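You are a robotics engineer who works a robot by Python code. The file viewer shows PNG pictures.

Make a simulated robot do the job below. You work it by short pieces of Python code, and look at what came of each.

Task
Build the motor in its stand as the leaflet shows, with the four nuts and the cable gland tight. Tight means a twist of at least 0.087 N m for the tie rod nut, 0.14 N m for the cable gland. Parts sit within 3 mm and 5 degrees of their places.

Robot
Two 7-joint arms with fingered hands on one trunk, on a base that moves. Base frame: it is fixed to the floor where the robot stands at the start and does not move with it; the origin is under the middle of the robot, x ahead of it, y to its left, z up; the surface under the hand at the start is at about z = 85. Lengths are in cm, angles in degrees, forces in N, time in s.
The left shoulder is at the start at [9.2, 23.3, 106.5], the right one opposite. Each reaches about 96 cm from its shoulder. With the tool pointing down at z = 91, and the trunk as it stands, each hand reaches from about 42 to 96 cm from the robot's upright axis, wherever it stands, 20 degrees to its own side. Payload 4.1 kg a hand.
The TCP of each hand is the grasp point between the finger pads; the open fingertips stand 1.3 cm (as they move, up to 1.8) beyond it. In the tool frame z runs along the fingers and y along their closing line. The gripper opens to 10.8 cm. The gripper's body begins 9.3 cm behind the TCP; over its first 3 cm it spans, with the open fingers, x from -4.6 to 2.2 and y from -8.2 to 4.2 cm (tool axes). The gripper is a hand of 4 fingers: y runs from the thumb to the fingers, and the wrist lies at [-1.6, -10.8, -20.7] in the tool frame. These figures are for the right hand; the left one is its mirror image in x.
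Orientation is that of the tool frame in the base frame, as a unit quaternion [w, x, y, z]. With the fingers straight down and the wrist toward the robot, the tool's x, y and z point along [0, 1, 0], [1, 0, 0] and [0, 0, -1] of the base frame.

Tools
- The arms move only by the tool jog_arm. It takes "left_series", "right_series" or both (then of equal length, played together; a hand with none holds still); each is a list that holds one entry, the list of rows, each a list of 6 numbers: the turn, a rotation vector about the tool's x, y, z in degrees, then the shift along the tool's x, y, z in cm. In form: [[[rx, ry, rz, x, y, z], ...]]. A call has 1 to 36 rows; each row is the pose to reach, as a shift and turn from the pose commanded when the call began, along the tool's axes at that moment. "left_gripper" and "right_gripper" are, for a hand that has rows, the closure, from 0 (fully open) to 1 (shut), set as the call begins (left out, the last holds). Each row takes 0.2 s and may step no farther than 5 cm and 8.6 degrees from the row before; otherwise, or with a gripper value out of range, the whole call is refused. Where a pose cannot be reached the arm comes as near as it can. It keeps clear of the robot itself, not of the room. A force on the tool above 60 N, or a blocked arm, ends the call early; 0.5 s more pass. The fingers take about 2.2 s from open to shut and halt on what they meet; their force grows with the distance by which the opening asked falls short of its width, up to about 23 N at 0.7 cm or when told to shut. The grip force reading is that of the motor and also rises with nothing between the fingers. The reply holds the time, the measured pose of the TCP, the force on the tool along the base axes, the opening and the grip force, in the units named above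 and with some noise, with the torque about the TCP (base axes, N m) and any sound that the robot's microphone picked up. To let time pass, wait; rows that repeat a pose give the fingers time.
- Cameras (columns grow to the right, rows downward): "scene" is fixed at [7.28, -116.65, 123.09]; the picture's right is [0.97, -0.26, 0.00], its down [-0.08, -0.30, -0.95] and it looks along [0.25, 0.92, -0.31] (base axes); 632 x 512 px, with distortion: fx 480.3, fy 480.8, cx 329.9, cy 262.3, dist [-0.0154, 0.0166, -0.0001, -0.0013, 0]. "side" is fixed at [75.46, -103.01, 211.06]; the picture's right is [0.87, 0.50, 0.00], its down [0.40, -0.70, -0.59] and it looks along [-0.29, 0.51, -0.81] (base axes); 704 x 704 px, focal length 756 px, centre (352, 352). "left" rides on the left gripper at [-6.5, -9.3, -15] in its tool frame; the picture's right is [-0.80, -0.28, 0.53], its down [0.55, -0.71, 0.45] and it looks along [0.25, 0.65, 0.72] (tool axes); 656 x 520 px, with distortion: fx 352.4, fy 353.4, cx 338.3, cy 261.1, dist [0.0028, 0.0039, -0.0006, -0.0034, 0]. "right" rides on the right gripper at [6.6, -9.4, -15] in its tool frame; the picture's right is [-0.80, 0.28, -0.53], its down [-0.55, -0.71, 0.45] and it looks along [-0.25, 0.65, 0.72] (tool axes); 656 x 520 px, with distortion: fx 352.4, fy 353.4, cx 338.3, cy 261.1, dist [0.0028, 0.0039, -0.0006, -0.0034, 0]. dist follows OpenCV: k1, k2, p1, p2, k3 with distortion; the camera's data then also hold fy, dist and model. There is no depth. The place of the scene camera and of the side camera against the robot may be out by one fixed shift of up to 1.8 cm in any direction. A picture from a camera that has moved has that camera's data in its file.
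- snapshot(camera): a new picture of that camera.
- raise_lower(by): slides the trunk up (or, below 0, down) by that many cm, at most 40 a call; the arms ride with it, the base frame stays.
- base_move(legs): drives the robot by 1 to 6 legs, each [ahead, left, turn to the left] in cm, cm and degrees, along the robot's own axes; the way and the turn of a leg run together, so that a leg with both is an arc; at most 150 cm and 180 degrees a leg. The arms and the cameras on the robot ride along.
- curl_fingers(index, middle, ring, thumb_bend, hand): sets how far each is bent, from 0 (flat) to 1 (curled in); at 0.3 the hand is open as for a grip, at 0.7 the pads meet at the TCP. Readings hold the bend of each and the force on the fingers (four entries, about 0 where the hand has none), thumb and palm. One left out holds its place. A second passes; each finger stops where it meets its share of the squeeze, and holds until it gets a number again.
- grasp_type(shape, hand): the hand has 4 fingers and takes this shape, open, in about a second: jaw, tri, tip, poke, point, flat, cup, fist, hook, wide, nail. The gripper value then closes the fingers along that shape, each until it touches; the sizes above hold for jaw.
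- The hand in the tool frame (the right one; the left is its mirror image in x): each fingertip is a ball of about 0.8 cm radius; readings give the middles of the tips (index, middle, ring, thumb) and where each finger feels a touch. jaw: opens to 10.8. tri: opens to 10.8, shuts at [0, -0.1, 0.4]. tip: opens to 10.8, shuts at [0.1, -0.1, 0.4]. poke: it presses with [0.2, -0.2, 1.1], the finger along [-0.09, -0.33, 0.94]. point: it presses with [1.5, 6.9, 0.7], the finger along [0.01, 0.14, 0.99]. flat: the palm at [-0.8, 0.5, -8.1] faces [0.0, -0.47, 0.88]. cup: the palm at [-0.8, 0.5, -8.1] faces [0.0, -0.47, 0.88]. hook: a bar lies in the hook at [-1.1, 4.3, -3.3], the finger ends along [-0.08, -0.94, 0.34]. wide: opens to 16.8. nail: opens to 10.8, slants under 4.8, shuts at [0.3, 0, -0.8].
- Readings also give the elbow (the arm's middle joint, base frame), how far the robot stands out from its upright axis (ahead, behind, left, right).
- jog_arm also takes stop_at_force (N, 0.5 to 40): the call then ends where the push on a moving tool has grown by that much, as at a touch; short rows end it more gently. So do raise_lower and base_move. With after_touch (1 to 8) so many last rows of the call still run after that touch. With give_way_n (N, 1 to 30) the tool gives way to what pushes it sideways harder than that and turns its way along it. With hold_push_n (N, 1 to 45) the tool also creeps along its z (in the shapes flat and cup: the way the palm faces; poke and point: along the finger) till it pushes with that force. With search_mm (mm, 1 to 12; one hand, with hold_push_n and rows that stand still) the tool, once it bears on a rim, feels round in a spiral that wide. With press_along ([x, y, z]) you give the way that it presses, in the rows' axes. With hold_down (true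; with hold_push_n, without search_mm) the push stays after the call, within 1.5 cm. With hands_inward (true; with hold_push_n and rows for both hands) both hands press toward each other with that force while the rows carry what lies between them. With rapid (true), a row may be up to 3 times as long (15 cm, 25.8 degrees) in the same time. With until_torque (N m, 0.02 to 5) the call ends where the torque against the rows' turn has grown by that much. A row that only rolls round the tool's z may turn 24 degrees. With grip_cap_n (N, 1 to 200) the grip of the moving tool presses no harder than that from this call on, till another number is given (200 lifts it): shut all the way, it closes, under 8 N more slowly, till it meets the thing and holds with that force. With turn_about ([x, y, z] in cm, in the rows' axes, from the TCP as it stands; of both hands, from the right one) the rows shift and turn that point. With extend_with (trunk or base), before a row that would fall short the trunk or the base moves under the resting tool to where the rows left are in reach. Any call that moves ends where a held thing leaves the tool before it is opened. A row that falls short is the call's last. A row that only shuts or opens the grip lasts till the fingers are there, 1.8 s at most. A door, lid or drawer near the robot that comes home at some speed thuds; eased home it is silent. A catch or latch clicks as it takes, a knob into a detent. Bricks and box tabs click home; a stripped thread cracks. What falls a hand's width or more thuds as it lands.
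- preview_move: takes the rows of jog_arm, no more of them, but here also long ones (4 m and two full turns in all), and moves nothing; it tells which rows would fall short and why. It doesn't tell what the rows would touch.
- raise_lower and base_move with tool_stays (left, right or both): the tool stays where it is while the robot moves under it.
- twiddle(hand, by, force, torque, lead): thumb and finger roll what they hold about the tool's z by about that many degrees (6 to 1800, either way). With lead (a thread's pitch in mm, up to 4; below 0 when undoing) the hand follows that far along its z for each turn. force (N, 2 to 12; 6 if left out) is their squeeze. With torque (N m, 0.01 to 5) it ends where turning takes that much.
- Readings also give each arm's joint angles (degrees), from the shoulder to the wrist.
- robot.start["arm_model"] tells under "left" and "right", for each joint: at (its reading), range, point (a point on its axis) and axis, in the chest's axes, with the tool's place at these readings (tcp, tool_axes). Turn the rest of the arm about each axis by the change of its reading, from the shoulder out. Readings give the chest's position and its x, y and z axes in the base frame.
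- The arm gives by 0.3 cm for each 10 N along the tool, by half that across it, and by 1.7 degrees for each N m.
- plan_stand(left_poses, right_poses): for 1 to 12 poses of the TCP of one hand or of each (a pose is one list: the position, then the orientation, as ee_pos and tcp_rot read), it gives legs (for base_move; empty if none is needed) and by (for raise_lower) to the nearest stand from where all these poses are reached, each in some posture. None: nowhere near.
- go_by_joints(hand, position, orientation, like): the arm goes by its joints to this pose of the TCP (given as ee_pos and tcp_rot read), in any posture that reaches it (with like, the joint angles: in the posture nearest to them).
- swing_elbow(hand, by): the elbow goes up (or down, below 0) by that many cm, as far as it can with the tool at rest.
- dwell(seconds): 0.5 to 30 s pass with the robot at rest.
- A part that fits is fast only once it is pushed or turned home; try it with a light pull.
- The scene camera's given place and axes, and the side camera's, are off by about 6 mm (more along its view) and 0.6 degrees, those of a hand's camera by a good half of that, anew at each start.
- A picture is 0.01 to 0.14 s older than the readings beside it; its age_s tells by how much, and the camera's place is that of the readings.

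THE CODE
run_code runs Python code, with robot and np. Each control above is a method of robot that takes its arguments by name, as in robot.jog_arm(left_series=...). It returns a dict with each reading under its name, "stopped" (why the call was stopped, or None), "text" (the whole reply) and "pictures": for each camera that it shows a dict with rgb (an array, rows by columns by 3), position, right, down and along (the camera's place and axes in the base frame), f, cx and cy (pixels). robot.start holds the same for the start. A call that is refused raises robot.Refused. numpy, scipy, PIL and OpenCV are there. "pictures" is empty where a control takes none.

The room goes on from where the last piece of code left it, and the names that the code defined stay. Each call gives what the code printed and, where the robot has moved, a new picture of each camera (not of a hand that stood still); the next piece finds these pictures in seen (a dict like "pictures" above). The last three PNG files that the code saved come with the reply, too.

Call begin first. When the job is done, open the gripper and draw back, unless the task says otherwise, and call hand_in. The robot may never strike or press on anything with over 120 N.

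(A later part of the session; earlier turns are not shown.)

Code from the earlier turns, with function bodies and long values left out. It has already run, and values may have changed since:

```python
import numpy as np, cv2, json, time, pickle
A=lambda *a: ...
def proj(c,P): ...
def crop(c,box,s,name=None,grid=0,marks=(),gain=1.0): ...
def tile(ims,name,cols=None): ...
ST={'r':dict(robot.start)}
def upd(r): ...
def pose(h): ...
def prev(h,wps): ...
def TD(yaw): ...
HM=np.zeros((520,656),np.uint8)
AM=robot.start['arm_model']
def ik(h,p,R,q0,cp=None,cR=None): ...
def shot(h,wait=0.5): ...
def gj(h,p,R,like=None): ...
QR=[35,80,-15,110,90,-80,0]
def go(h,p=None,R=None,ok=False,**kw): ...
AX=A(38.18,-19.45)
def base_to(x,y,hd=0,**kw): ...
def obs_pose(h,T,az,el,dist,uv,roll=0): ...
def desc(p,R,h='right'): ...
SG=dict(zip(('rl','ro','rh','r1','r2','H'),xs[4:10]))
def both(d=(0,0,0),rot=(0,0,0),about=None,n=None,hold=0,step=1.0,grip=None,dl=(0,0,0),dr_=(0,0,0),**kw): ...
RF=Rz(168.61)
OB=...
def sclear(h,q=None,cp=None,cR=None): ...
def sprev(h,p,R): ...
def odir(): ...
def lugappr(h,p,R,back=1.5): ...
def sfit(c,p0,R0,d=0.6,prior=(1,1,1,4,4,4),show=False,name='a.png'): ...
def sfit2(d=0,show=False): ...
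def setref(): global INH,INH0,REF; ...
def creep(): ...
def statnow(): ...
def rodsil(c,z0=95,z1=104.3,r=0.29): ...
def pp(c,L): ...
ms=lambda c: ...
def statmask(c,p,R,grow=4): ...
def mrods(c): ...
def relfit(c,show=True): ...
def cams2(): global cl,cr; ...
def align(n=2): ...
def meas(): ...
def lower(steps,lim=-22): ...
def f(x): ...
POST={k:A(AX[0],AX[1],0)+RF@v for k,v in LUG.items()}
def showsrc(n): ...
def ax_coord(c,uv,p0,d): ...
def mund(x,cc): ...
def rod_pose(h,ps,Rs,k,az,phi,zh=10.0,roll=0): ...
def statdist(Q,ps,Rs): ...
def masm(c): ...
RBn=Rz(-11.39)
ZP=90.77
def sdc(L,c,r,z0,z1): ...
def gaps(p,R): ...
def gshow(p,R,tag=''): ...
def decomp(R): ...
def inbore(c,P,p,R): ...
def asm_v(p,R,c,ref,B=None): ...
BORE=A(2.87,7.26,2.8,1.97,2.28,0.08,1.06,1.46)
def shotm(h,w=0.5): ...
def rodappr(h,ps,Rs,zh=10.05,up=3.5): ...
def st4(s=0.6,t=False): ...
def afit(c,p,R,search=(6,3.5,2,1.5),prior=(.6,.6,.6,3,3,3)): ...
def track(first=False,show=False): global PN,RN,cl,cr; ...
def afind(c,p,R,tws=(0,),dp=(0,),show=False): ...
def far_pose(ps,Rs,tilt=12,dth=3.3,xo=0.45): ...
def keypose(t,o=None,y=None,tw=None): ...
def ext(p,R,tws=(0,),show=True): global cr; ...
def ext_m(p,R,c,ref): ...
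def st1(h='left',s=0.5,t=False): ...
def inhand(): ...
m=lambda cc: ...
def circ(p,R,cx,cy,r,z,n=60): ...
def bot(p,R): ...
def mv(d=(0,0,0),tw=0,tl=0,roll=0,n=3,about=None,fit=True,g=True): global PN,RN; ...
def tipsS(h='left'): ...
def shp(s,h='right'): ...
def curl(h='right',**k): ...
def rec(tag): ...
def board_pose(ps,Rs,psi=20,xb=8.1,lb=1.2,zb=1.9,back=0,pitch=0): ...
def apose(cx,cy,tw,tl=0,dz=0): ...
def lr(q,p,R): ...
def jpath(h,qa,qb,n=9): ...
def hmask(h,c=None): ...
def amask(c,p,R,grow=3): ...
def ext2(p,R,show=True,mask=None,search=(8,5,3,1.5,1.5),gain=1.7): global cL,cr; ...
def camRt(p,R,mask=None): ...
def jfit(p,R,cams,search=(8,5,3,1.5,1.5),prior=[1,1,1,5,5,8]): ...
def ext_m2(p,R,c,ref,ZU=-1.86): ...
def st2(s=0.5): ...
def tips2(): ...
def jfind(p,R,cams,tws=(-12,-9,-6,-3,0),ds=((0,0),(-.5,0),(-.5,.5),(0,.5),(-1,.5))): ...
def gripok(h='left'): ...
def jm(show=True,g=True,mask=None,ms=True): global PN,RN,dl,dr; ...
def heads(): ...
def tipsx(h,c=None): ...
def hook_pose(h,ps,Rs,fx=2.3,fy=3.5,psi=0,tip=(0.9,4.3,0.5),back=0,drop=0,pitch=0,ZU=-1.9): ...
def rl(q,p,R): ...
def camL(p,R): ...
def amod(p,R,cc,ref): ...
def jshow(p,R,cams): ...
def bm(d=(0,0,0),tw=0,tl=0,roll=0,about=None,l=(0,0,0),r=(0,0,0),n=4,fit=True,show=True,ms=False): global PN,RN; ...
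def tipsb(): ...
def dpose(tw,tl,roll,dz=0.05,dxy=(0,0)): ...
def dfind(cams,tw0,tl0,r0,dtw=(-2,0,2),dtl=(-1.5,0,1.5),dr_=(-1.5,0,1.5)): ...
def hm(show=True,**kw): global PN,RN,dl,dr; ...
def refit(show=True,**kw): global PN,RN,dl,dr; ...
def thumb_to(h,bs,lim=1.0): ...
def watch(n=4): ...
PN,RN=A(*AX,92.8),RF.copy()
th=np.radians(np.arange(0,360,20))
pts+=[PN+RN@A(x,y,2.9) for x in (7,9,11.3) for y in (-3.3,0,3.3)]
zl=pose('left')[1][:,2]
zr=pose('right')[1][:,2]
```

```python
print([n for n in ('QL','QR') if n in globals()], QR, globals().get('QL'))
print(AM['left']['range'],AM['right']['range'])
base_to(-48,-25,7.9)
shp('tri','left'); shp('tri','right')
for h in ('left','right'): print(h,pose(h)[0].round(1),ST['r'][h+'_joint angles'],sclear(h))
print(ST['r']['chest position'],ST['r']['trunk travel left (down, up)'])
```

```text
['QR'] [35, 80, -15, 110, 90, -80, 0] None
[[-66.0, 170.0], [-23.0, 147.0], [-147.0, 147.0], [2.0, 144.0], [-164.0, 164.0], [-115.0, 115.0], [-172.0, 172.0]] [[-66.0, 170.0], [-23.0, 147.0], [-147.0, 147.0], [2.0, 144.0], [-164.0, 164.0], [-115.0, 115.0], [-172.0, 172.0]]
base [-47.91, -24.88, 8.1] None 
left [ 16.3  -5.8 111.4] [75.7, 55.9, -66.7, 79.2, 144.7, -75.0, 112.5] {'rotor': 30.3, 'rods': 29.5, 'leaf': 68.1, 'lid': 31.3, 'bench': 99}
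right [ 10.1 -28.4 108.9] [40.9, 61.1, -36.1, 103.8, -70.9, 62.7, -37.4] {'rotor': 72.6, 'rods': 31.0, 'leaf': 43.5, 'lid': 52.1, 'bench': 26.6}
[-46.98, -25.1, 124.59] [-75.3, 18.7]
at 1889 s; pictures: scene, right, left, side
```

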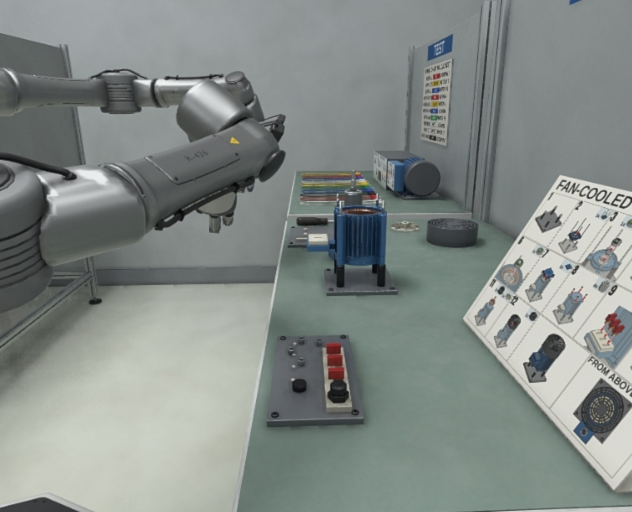

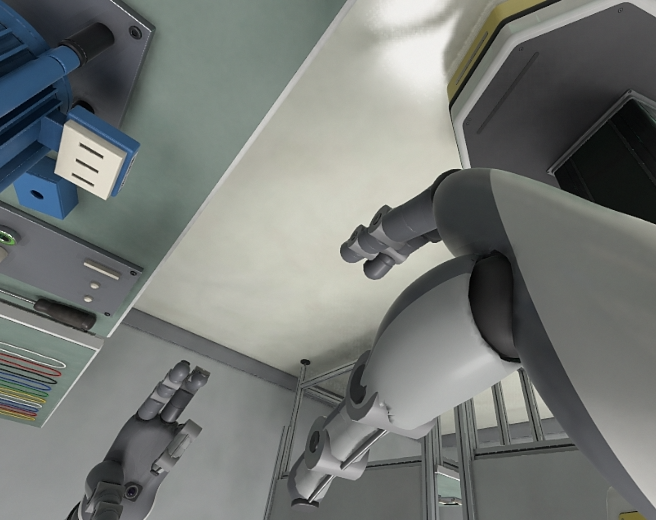

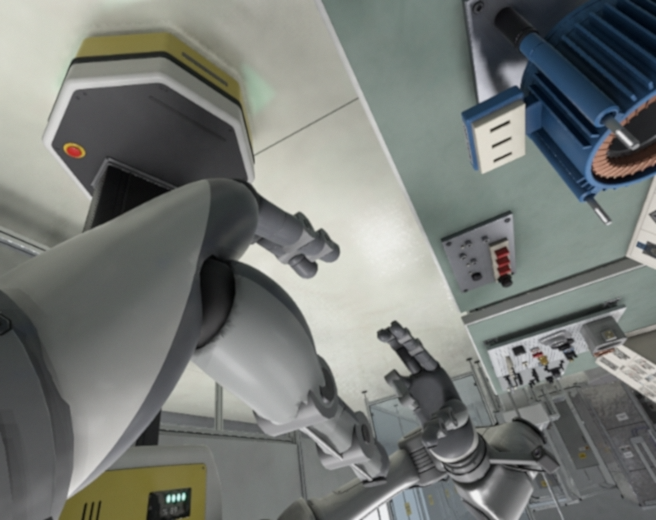

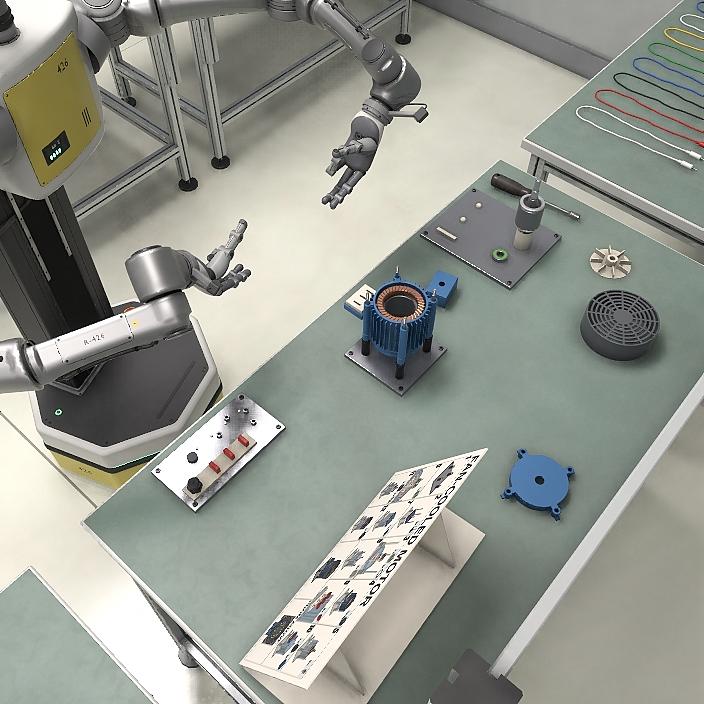

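```python
qr,e=ik('right',A(8,-45,112),TD(25),A(QR)); print(qr.round(),e)
ql,e=ik('left',A(6,12,112),TD(-10),A(QR)); print(ql.round(),e)
jpath('right',A(ST['r']['right_joint angles']),qr)
jpath('left',A(ST['r']['left_joint angles']),ql)
```

```text
[  34.   48.   -4.  141.   60. -111.   40.] 0
[ 43.  71. -25. 131.  67. -82.  43.] 0
  0.00 [ 10. -28. 109.] hand zmin 104.6 stat 20.8 leaf 45.6 {'rotor': 72.6, 'rods': 31.0, 'leaf': 43.5, 'lid': 52.1, 'bench': 26.6} lr 8.8
  0.12 [ 12. -26. 123.] hand zmin 114.0 stat 26.9 leaf 48.5 {'rotor': 73.6, 'rods': 33.4, 'leaf': 46.3, 'lid': 54.8, 'bench': 29.5} lr 7.8
  0.25 [ 15. -28. 133.] hand zmin 122.3 stat 33.3 leaf 50.1 {'rotor': 76.0, 'rods': 34.5, 'leaf': 49.1, 'lid': 56.6, 'bench': 31.8} lr 13.1
  0.38 [ 19. -34. 138.] hand zmin 124.1 stat 37.4 leaf 51.6 {'rotor': 77.5, 'rods': 36.2, 'leaf': 52.1, 'lid': 57.9, 'bench': 99} lr 17.3
  0.50 [ 23. -39. 137.] hand zmin 123.6 stat 37.9 leaf 48.1 {'rotor': 78.8, 'rods': 38.3, 'leaf': 54.4, 'lid': 59.7, 'bench': 99} lr 19.7
  0.62 [ 24. -42. 132.] hand zmin 123.9 stat 34.1 leaf 44.7 {'rotor': 80.5, 'rods': 40.8, 'leaf': 55.2, 'lid': 61.7, 'bench': 99} lr 18.5
  0.75 [ 22. -43. 125.] hand zmin 121.6 stat 30.1 leaf 43.1 {'rotor': 81.8, 'rods': 41.7, 'leaf': 55.0, 'lid': 64.0, 'bench': 99} lr 16.0
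  0.88 [ 16. -43. 117.] hand zmin 115.2 stat 27.8 leaf 43.6 {'rotor': 82.2, 'rods': 42.0, 'leaf': 54.9, 'lid': 64.0, 'bench': 99} lr 16.4
  1.00 [  8. -45. 112.] hand zmin 110.8 stat 30.6 leaf 47.2 {'rotor': 83.3, 'rods': 43.1, 'leaf': 54.8, 'lid': 64.5, 'bench': 99} lr 20.6
  0.00 [ 16.  -6. 112.] hand zmin 106.5 stat 18.4 leaf 56.5 {'rotor': 30.3, 'rods': 29.5, 'leaf': 68.1, 'lid': 31.3, 'bench': 99} lr 
  0.12 [ 14.  -4. 110.] hand zmin 105.2 stat 19.3 leaf 58.0 {'rotor': 31.8, 'rods': 30.7, 'leaf': 69.3, 'lid': 32.2, 'bench': 99} lr 
  0.25 [ 11.  -3. 109.] hand zmin 104.5 stat 20.6 leaf 59.6 {'rotor': 33.8, 'rods': 32.2, 'leaf': 70.8, 'lid': 33.5, 'bench': 99} lr 
  0.38 [ 10.  -1. 108.] hand zmin 104.2 stat 22.1 leaf 61.4 {'rotor': 36.2, 'rods': 34.0, 'leaf': 72.6, 'lid': 35.4, 'bench': 99} lr 
  0.50 [  9.   1. 107.] hand zmin 104.3 stat 23.9 leaf 63.3 {'rotor': 38.9, 'rods': 36.2, 'leaf': 74.6, 'lid': 37.7, 'bench': 99} lr 
  0.62 [  8.   4. 107.] hand zmin 104.7 stat 26.0 leaf 65.4 {'rotor': 41.5, 'rods': 38.7, 'leaf': 77.0, 'lid': 40.4, 'bench': 99} lr 
  0.75 [  7.   7. 108.] hand zmin 105.8 stat 28.5 leaf 67.8 {'rotor': 44.5, 'rods': 41.4, 'leaf': 79.6, 'lid': 43.5, 'bench': 99} lr 
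  0.88 [  7.   9. 110.] hand zmin 107.8 stat 31.4 leaf 70.6 {'rotor': 47.9, 'rods': 44.4, 'leaf': 82.3, 'lid': 47.0, 'bench': 99} lr 
  1.00 [  6.  12. 112.] hand zmin 110.8 stat 34.7 leaf 73.6 {'rotor': 51.8, 'rods': 47.7, 'leaf': 85.3, 'lid': 50.7, 'bench': 99} lr
at 1889 s; pictures: none, as the robot has not moved
```

```python
ql,e=ik('left',A(8,15,112),TD(-10),A(QR)); print(ql.round(),e)
gj('left',A(8,15,112),TD(-10),ql)
qr,e=ik('right',A(14,-52,113),TD(5),A(QR)); print(qr.round(),e)
gj('right',A(14,-52,113),TD(5),qr)
print(ST['r']['chest position'])
```

```text
[ 42.  71. -24. 125.  68. -80.  37.] 0
[l] t=1891 p=[  7.93  14.93 112.08] yaw=-9.9 tilt=0.1 F=[ 0.5  0.3 -0.4] T=[-0.02  0.01 -0.03] w=10.56 g=0.1 ff=[0.0, 0.1, 0.0, 0.1, 0.0, 0.0]  
  q [42.2, 71.9, -24.0, 125.2, 68.6, -79.7, 37.4] elbow [-29.73, 35.49, 119.5]
[ 39.  77. -23. 132.  62. -87.  60.] 0
[r] t=1895 p=[ 14.05 -51.94 112.97] yaw=5.1 tilt=0.1 F=[ 0.3  0.3 -0.1] T=[ 0.04 -0.03 -0.03] w=10.81 g=0.1 ff=[0.0, 0.1, 0.1, 0.1, 0.0, 0.1]  
  q [39.5, 77.9, -23.3, 132.6, 62.4, -86.4, 60.4] elbow [-16.4, -80.41, 121.63]
[-47.12, -25.05, 124.59]
at 1895 s; pictures: scene, right, left, side
```

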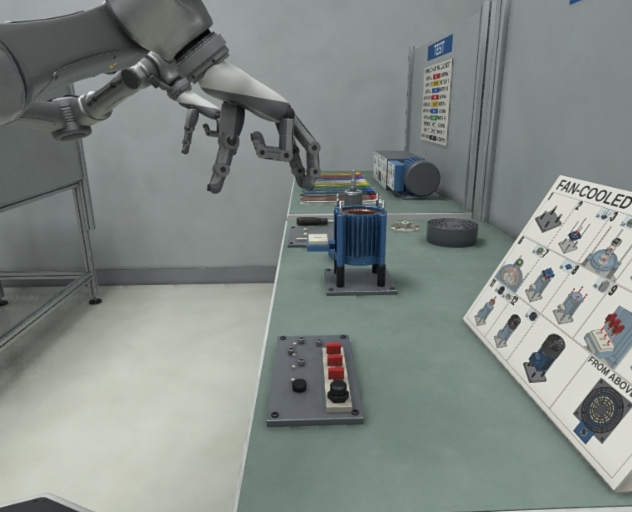

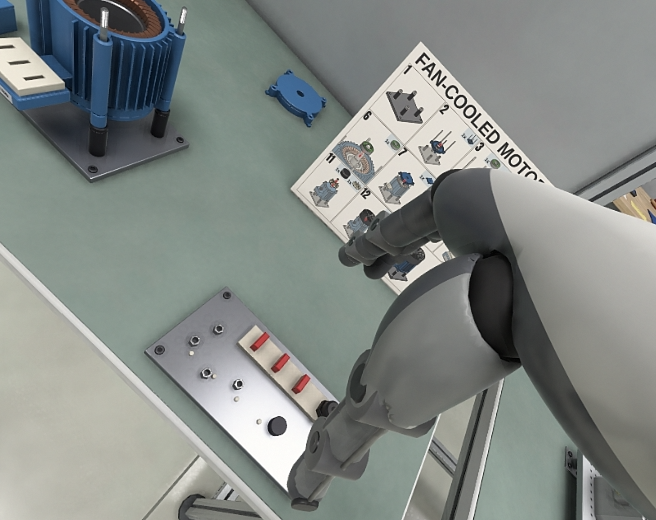

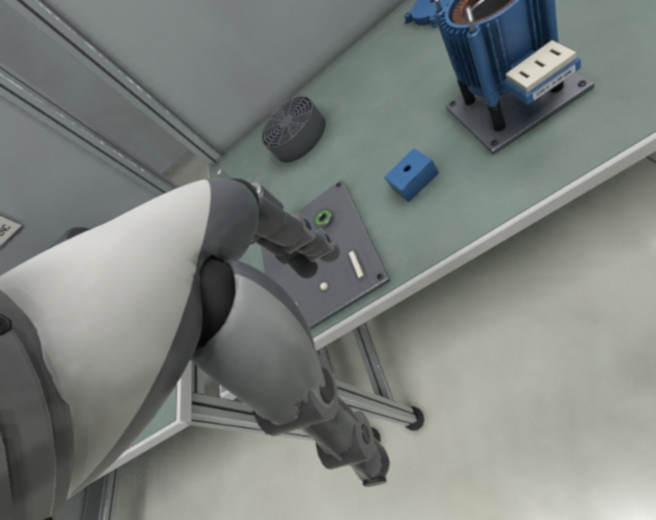

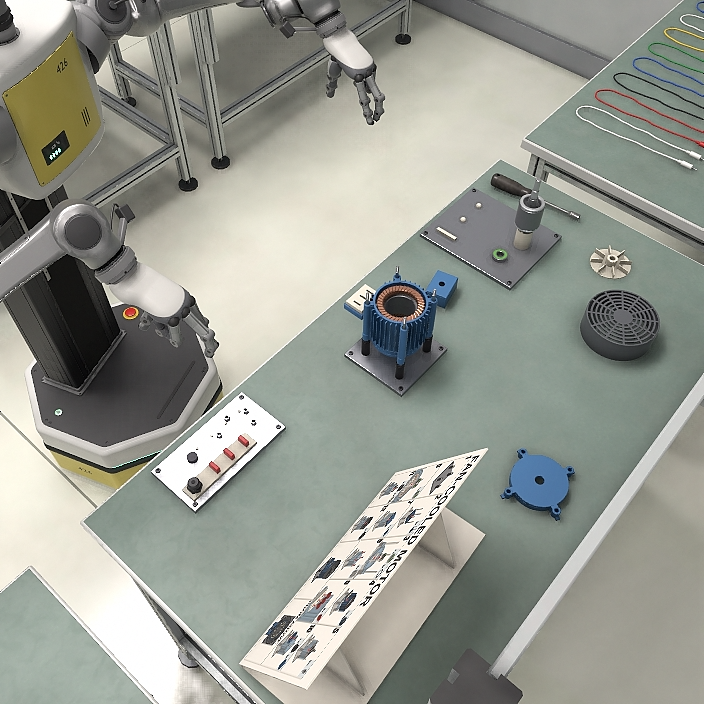

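```python
upd(robot.raise_lower(by=8)); print(ST['r']['chest position'],pose('left')[0],pose('right')[0])
base_to(-20,2,0)
p,R=obs_pose('right',A(*AX,92.6),180,85,36,(170,380)); desc(p,R); sprev('right',p,R)
print(prev('right',[(p,R)]))
```

```text
[-47.18, -25.07, 132.48] [  8.1   14.91 119.98] [ 13.99 -51.9  120.98]
base [-17.95, -0.36, -0.5] None 
  tcp [ 43.73 -21.92 112.48] yaw 31 tilt 10 wrist [ 38.52 -26.91 134.74] cam [ 35.04 -19.45 128.46]
   right q [ 52.  57. -40. 118.  67. -84.  32.] e0.00 {'rotor': 49.9, 'rods': 21.0, 'leaf': 33.4, 'lid': 41.8, 'bench': 28.8}
every row is in reach
right fingertips at the last pose, as now bent (base frame): [[48.2, -18.2, 111.0], [49.5, -19.7, 110.9], [45.4, -24.1, 118.5], [39.0, -25.6, 113.3]]
at 1899 s; pictures: scene, right, left, side
```

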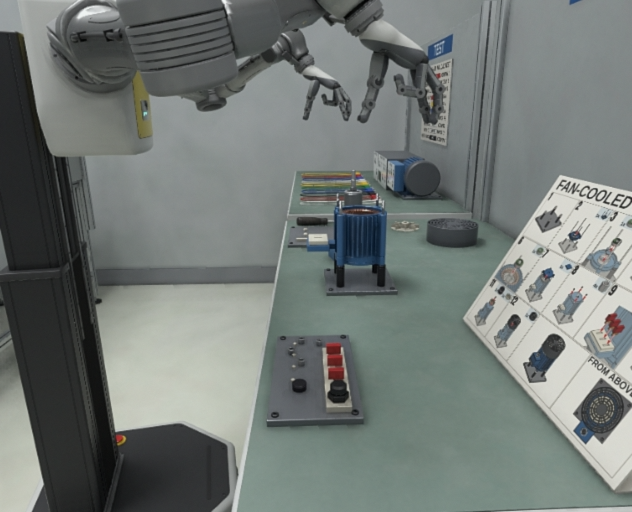

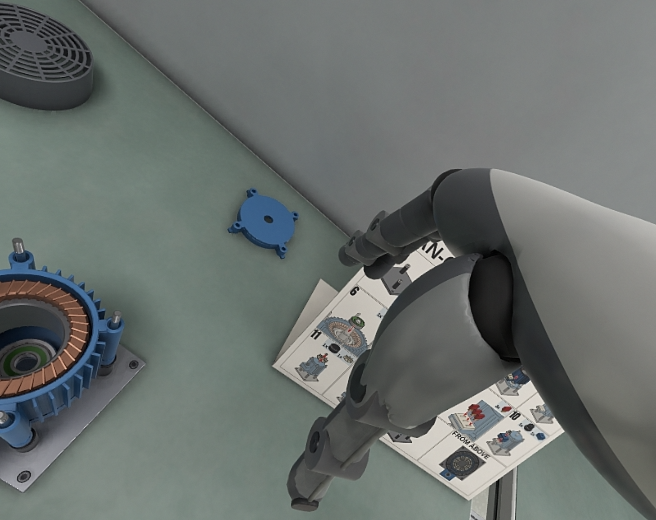

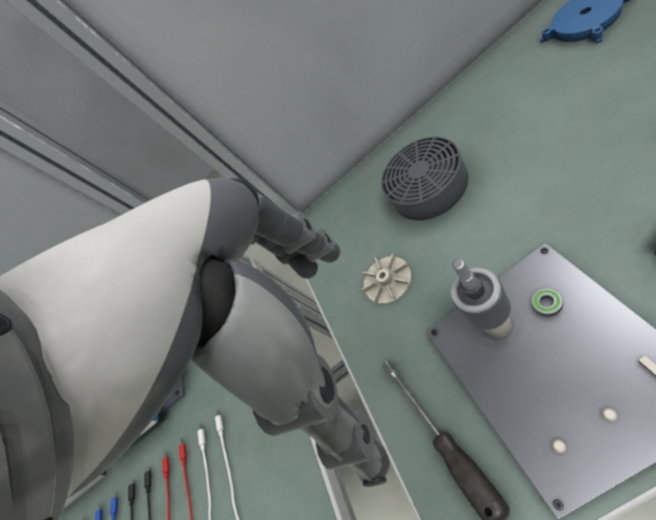

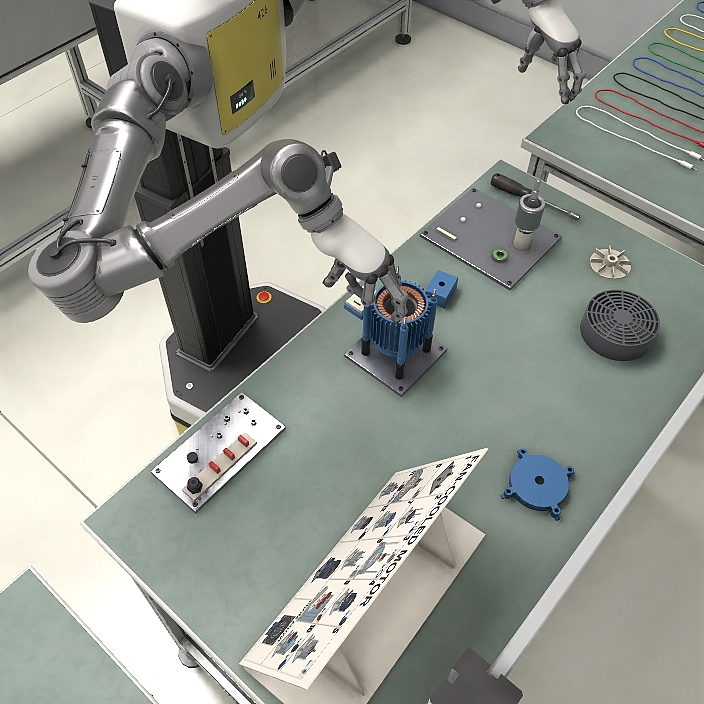

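```python
p,R=obs_pose('right',A(*AX,92.6),180,86,33,(170,380)); go('right',p,R)
cA=shot('right'); cA['mask']=HM; cA['vpos']=cA['position'].copy()
p,R=obs_pose('right',A(*AX,92.6),220,72,35,(170,330)); desc(p,R); go('right',p,R)
cB=shot('right'); cB['mask']=HM; cB['vpos']=cB['position'].copy()
ims=[]
for c in (cA,cB):
    p1,R1,inf=afit(c,A(*AX,92.6),RF); print(p1.round(2),decomp(R1),inf)
    u=proj(c,A(*AX,97)); mk=[proj(c,a) for a,b in asm_v(p1,R1,c,(p1,R1))]
    ims.append(crop(c,(u[0]-125,u[1]-125,u[0]+125,u[1]+125),3.2,gain=1.6,marks=mk))
    ims.append(crop(c,(u[0]-55,u[1]-55,u[0]+55,u[1]+55),7.27,gain=1.8))
tile(ims,'a.png',2); print(BORE,SG)
```

```text
[r] t=1902 p=[ 44.62 -20.81 109.3 ] yaw=40.1 tilt=11.0 F=[-0.3 -0.5 -0.2] T=[ 0.   -0.01  0.  ] w=10.81 g=0.0 ff=[0.0, 0.1, 0.1, 0.0, 0.1, 0.1]  
  tcp [ 40.51 -26.87 110.92] yaw 36 tilt 2 wrist [ 33.28 -34.05 131.99] cam [ 29.89 -26.4  125.89]
[r] t=1904 p=[ 40.48 -26.84 111.08] yaw=35.7 tilt=2.5 F=[-0.6  0.   0.4] T=[ 0.03  0.   -0.01] w=10.81 g=0.1 ff=[0.1, 0.0, 0.1, 0.0, 0.0, 0.1]  
[ 38.2  -19.32  92.8 ] (array([-0.06,  0.08,  0.  ]), np.float64(-0.05393410790894734)) used 439/532 med 0.26px in 0.79
[ 38.3  -19.36  92.93] (array([-0.18, -0.  ,  0.  ]), np.float64(-0.20554447639042805)) used 451/493 med 0.25px in 0.84
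[2.87 7.26 2.8  1.97 2.28 0.08 1.06 1.46] {'rl': np.float64(6.181897057570404), 'ro': np.float64(0.7362004508908928), 'rh': np.float64(0.347469337410585), 'r1': np.float64(5.173652128233807), 'r2': np.float64(4.736341435730402), 'H': np.float64(8.729706782127042)}
at 1904 s; pictures: scene, right, side, a.png
```

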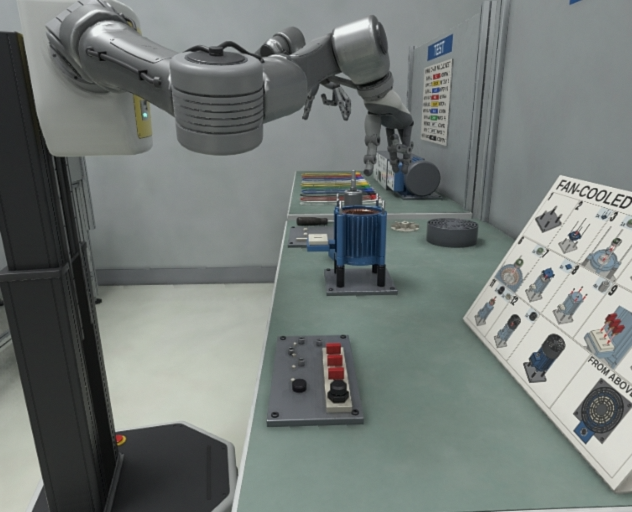

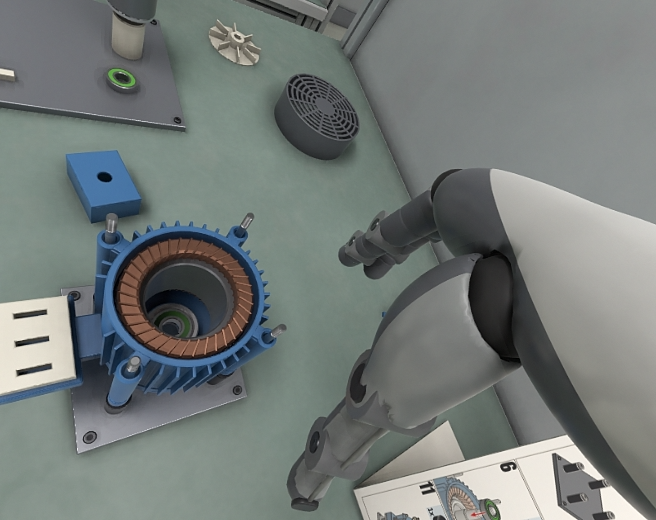

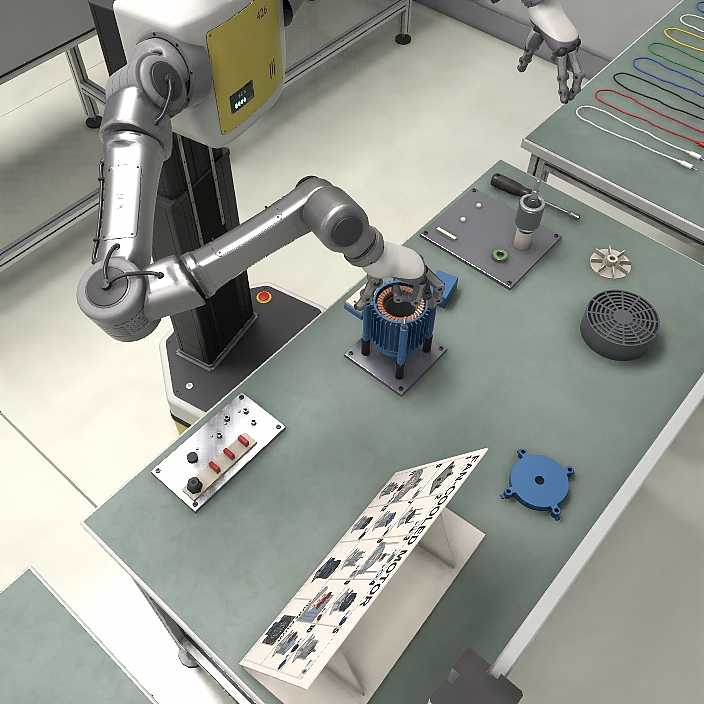

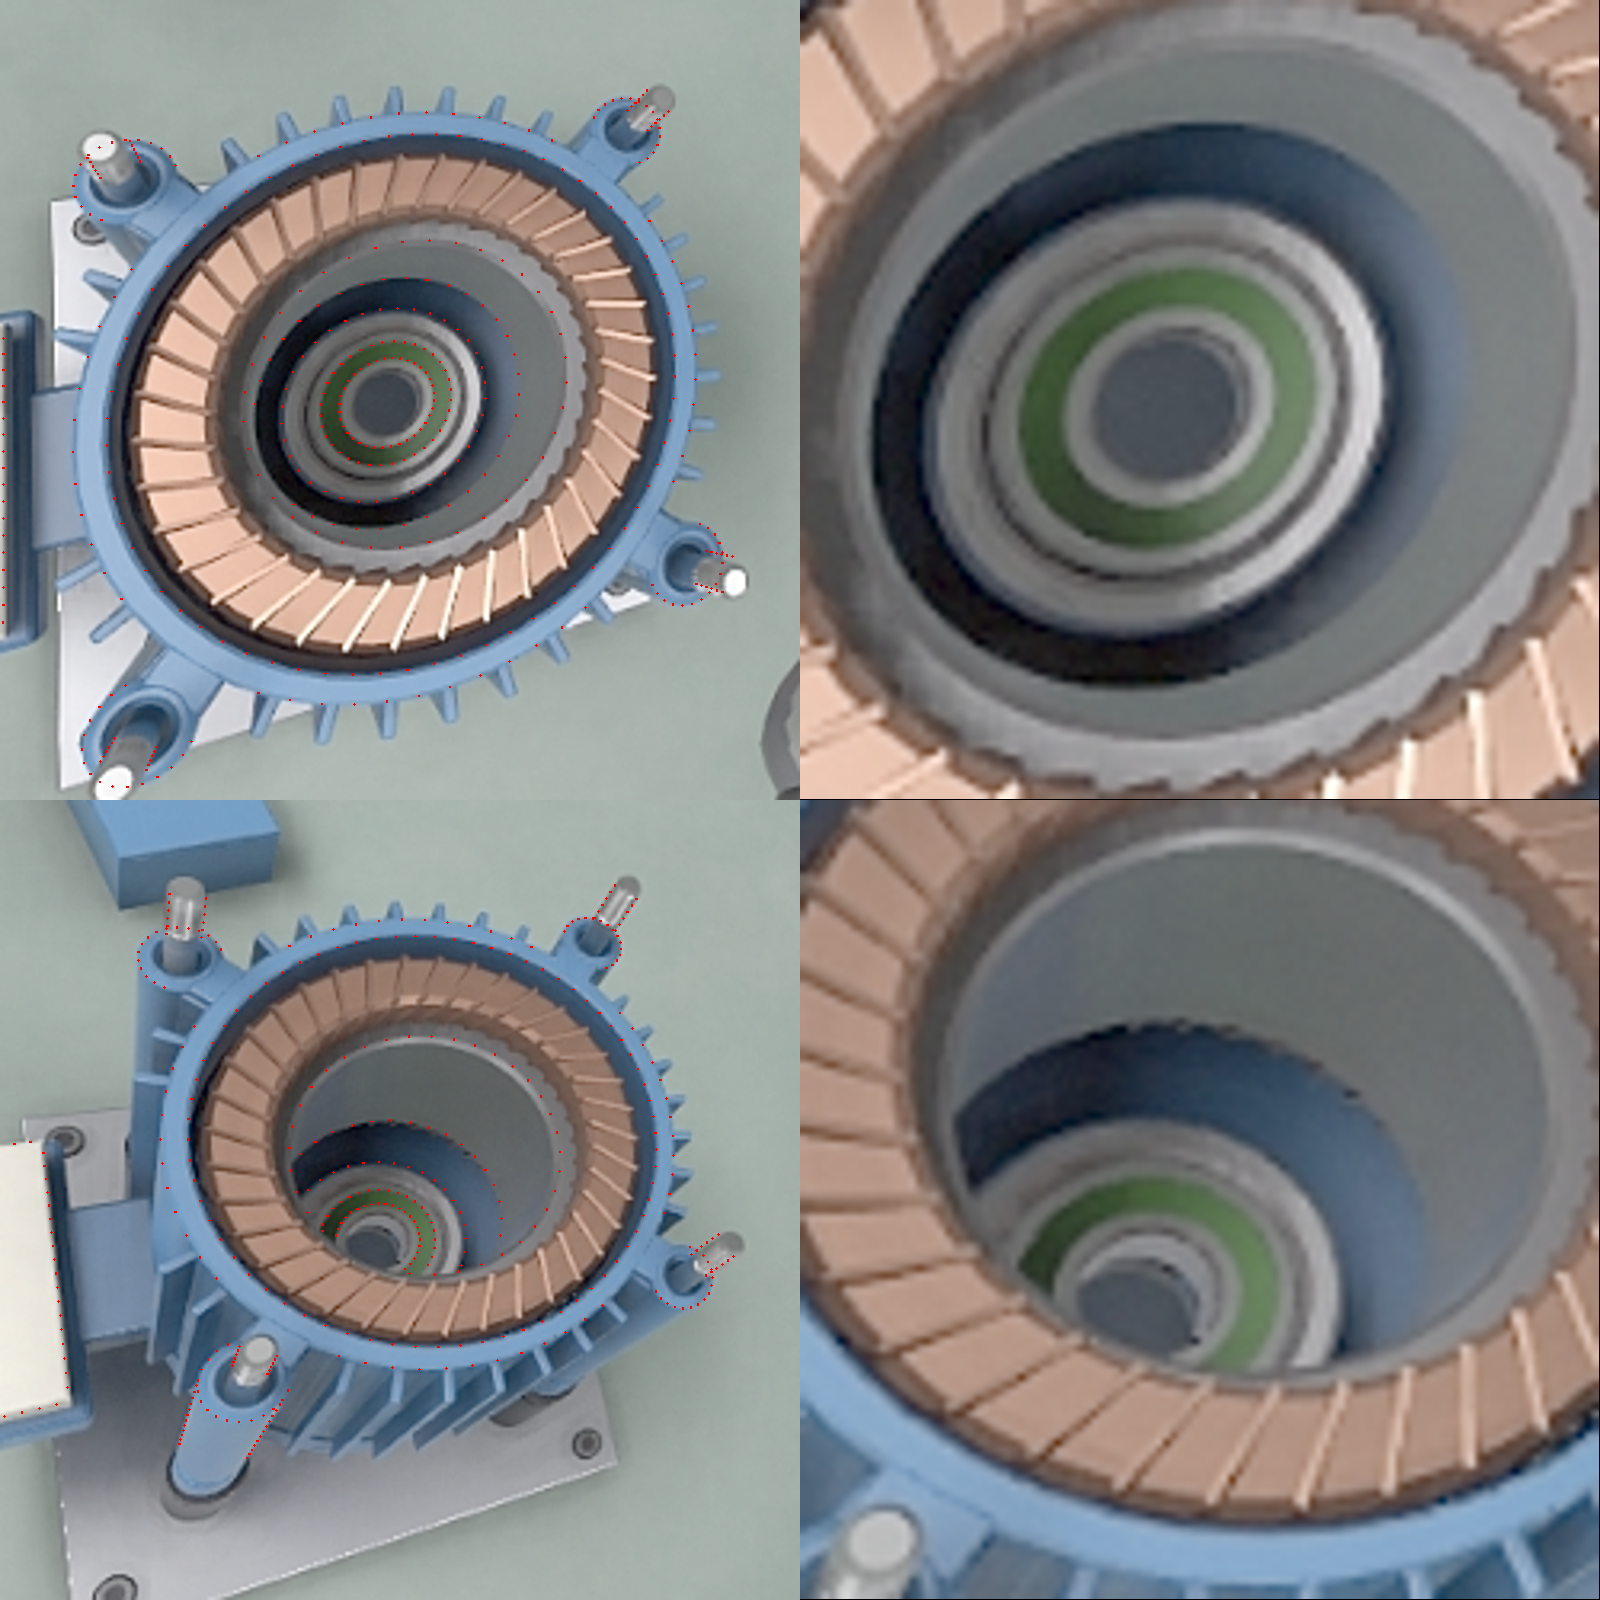

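```python
PN,RN=A(38.22,-19.38,92.8),RF.copy()
print(pose('left')[0])
go('left',A(22,48,122),TD(25))
go('right',A(40,-22,118),TD(36))
base_to(-18,14,0)
for az,el in ((200,35),(250,40),(160,40)):
    p,R=obs_pose('right',A(49.05,21.23,98),az,el,26,(200,260)); desc(p,R); sprev('right',p,R)
```

```text
[ 43.01  31.3  120.  ]
[l] t=1907 p=[ 24.22  46.52 121.69] yaw=20.8 tilt=0.3 F=[-0.4  0.   0.2] T=[ 0.01 -0.01  0.01] w=10.56 g=0.1 ff=[0.0, 0.0, 0.0, 0.1, 0.0, 0.1]  left hand out of reach, approached as far as the arm can: row 9 (row 9: joint 1, 4 at its end (1 is at the shoulder); short by 2.7 cm and 4.0 degrees)
q [-66.1, 94.5, 69.0, 144.0, 66.7, -69.4, 71.7]
Traceback (most recent call last):
  File "code338", line 3, in <module>
    go('left',A(22,48,122),TD(25))
    ~~^^^^^^^^^^^^^^^^^^^^^^^^^^^^
Short: move ended short
at 1907 s; pictures: scene, left, side
```

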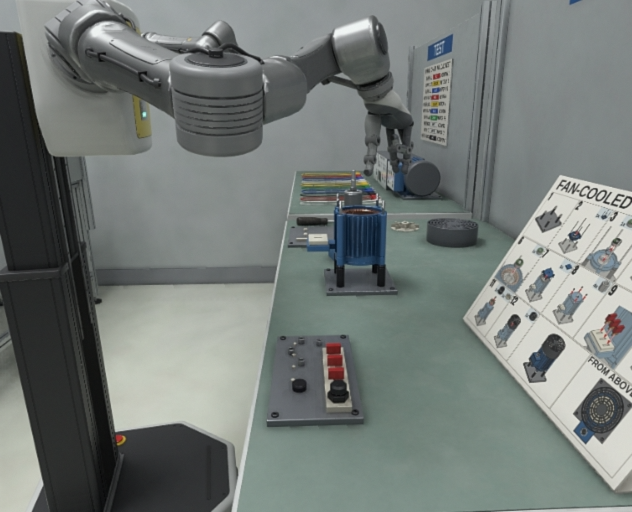

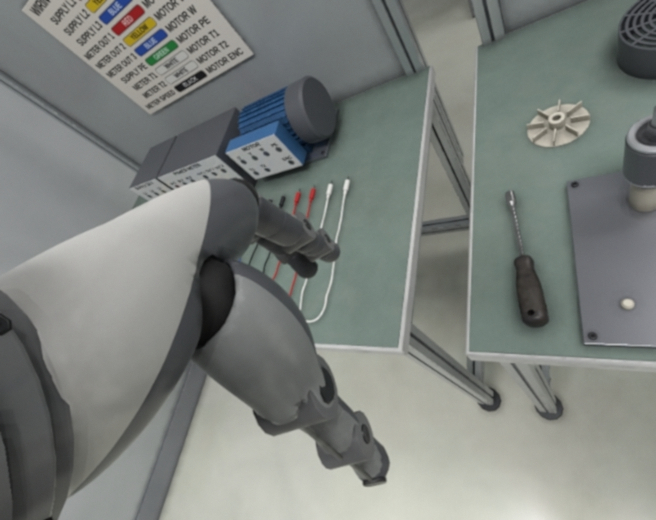

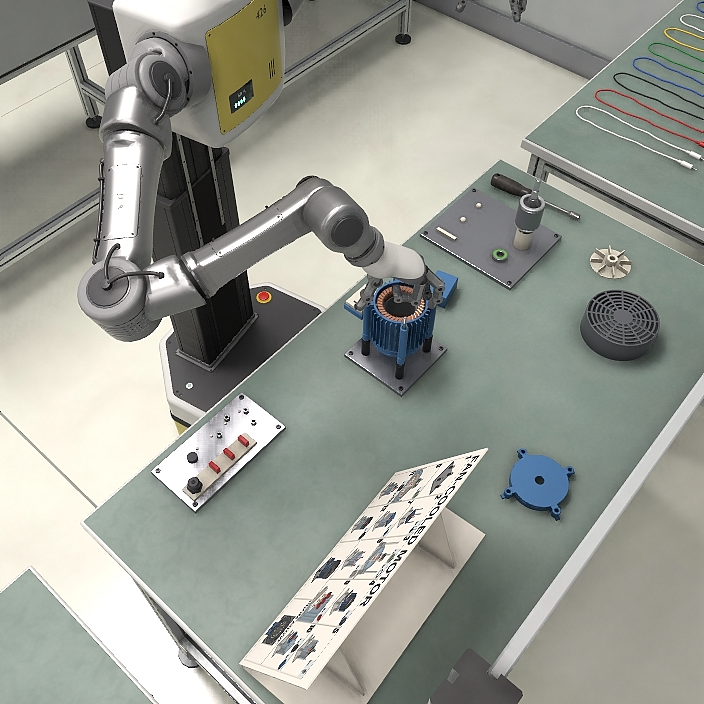

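```python
p=A(36,48,118); ql,e=ik('left',p,TD(15),A(QR)); print(ql.round(),e)
jpath('left',A(ST['r']['left_joint angles']),ql,5)
gj('left',p,TD(15),ql)
go('right',A(42,-22,116),TD(36))
base_to(-18,14,0)
for az,el in ((200,35),(250,40),(160,40)):
    p,R=obs_pose('right',A(49.05,21.23,98),az,el,26,(200,260)); desc(p,R); sprev('right',p,R)
```

```text
[  9.  92.  -5. 128.  62. -72.  61.] 0
  0.00 [ 24.  47. 122.] hand zmin 120.5 stat 61.9 leaf 99.0 {'rotor': 48.9, 'rods': 65.1, 'leaf': 102.8, 'lid': 63.6, 'bench': 99} lr 
  0.25 [ 26.  48. 121.] hand zmin 119.3 stat 62.5 leaf 99.1 {'rotor': 47.7, 'rods': 64.9, 'leaf': 102.5, 'lid': 62.7, 'bench': 99} lr 
  0.50 [ 29.  49. 119.] hand zmin 118.0 stat 62.3 leaf 98.5 {'rotor': 45.7, 'rods': 64.1, 'leaf': 101.5, 'lid': 61.3, 'bench': 99} lr 
  0.75 [ 32.  49. 118.] hand zmin 117.1 stat 61.7 leaf 97.3 {'rotor': 43.3, 'rods': 62.8, 'leaf': 99.8, 'lid': 59.7, 'bench': 99} lr 
  1.00 [ 36.  48. 118.] hand zmin 116.8 stat 61.0 leaf 95.8 {'rotor': 40.9, 'rods': 61.3, 'leaf': 97.7, 'lid': 58.2, 'bench': 44.9} lr 
[l] t=1910 p=[ 35.96  48.   117.81] yaw=15.3 tilt=0.3 F=[ 1.  -0.4  0.4] T=[ 0.05  0.05 -0.01] w=10.56 g=0.1 ff=[0.0, 0.0, 0.0, 0.0, 0.0, 0.0]  
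  q [6.8, 91.2, -2.9, 128.6, 61.5, -72.1, 60.8] elbow [-5.84, 61.93, 133.87]
[r] t=1911 p=[ 41.98 -22.02 115.98] yaw=35.7 tilt=0.2 F=[-0.7 -0.1 -0.1] T=[0.02 0.   0.02] w=10.81 g=0.1 ff=[0.0, 0.0, 0.1, 0.0, 0.0, 0.1]  
base [-17.95, 14.08, 0.2] None 
  tcp [ 44.4   11.41 103.19] yaw 16 tilt 24 wrist [ 27.16   4.92 117.62] cam [ 29.04  13.95 112.91]
   right q [ 33.  28. -54. 117.  -6. -72.  59.] e0.00 {'rotor': 21.1, 'rods': 9.9, 'leaf': 40.6, 'lid': 20.3, 'bench': 14.8}
  tcp [ 53.73  11.76 103.79] yaw 65 tilt 19 wrist [ 48.08  -4.37 119.78] cam [ 42.24   2.51 114.71]
   right q [ 51.  36. -45.  92.  75. -47. -17.] e0.00 {'rotor': 20.7, 'rods': 7.5, 'leaf': 38.1, 'lid': 24.5, 'bench': 21.3}
  tcp [ 39.58  16.55 103.79] yaw -25 tilt 19 wrist [ 23.45  22.2  119.78] cam [ 30.33  28.04 114.71]
   right q [  32.   -3.  -52.  101.  -35. -110.   69.] e0.00 {'rotor': 20.7, 'rods': 12.2, 'leaf': 50.9, 'lid': 19.7, 'bench': 27.3}
at 1913 s; pictures: scene, right, left, side
```

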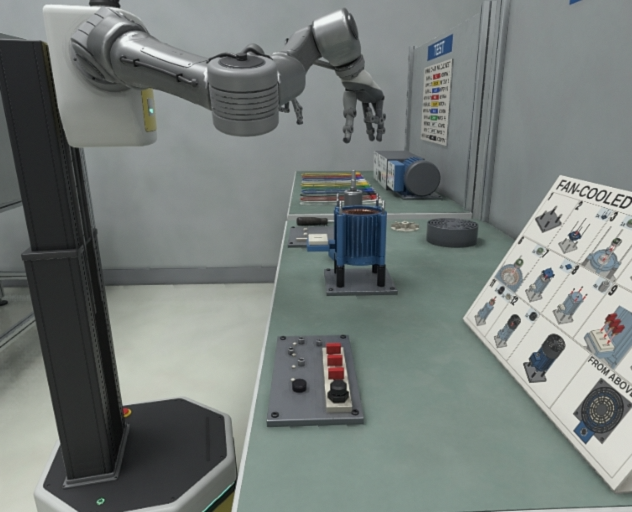

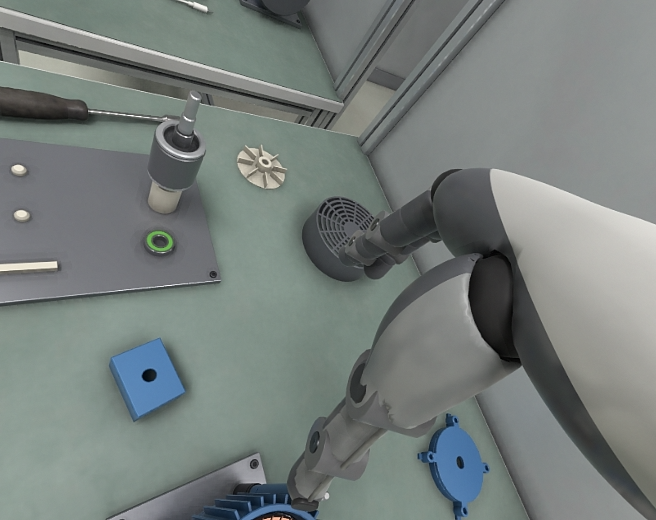

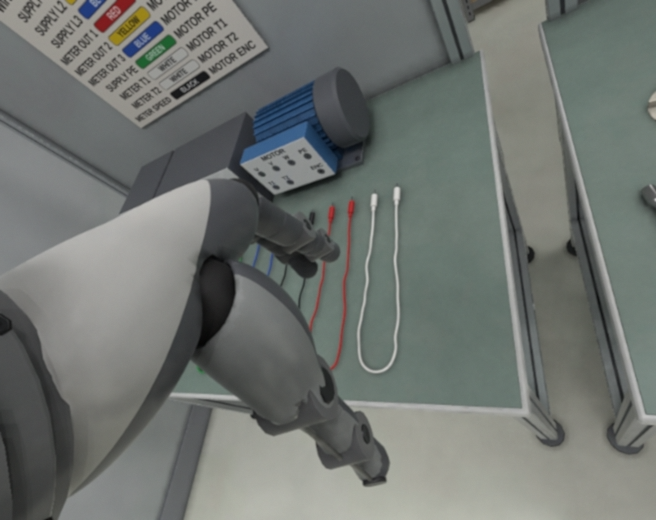

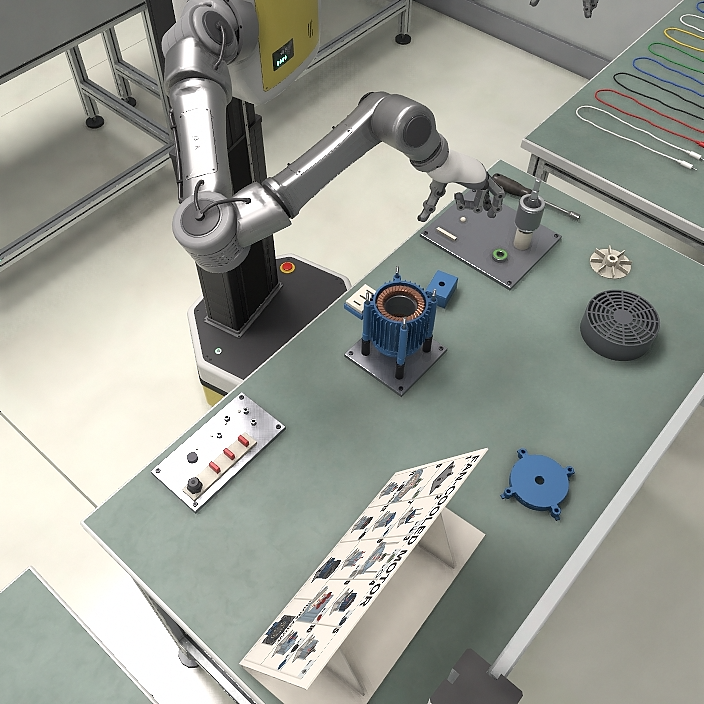

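```python
p,R=obs_pose('right',A(49.05,21.23,99),205,42,24,(220,260)); desc(p,R); sprev('right',p,R)
go('right',p+A(0,-4,8),R); go('right',p,R); r1=shot('right'); r1['mask']=HM
p,R=obs_pose('right',A(49.05,21.23,99),250,52,24,(200,260)); desc(p,R); sprev('right',p,R)
go('right',p,R); r2=shot('right'); r2['mask']=HM; print(sclear('right'))
ims=[]
for c in (r1,r2):
    u=proj(c,A(49.05,21.23,97)); ims.append(crop(c,(u[0]-90,u[1]-130,u[0]+90,u[1]+130),4.2,gain=1.4,grid=20))
tile(ims,'a.png')
```

```text
tcp [ 46.99  12.62 103.35] yaw 23 tilt 16 wrist [ 32.92   4.79 120.35] cam [ 32.89  13.69 115.06]
   right q [ 41.  30. -53. 113.  13. -71.  52.] e0.00 {'rotor': 18.8, 'rods': 8.0, 'leaf': 39.7, 'lid': 20.9, 'bench': 14.9}
[r] t=1915 p=[ 46.97   8.69 111.37] yaw=23.2 tilt=15.6 F=[ 0.5 -0.1 -1.7] T=[-0.02  0.02  0.  ] w=10.81 g=0.0 ff=[0.1, 0.1, 0.0, 0.0, 0.1, 0.0]  
[r] t=1916 p=[ 47.11  12.49 103.38] yaw=23.5 tilt=15.8 F=[-0.1 -0.2 -0.5] T=[0.06 0.01 0.  ] w=10.81 g=0.1 ff=[0.0, 0.1, 0.0, 0.1, 0.1, 0.1]  
  tcp [ 54.55  14.05 104.47] yaw 64 tilt 7 wrist [ 50.2    1.38 123.66] cam [ 44.     7.35 117.91]
   right q [ 66.  36. -62.  87.  78. -48.  -5.] e0.00 {'rotor': 18.6, 'rods': 11.5, 'leaf': 40.4, 'lid': 28.0, 'bench': 28.8}
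[r] t=1918 p=[ 54.57  14.15 104.52] yaw=64.2 tilt=7.5 F=[ 0.1  1.2 -0.1] T=[0.02 0.05 0.03] w=10.81 g=0.0 ff=[0.0, 0.0, 0.0, 0.0, 0.0, 0.0]  
{'rotor': 18.5, 'rods': 10.6, 'leaf': 40.4, 'lid': 28.1, 'bench': 27.5}
at 1919 s; pictures: scene, right, side, a.png
```

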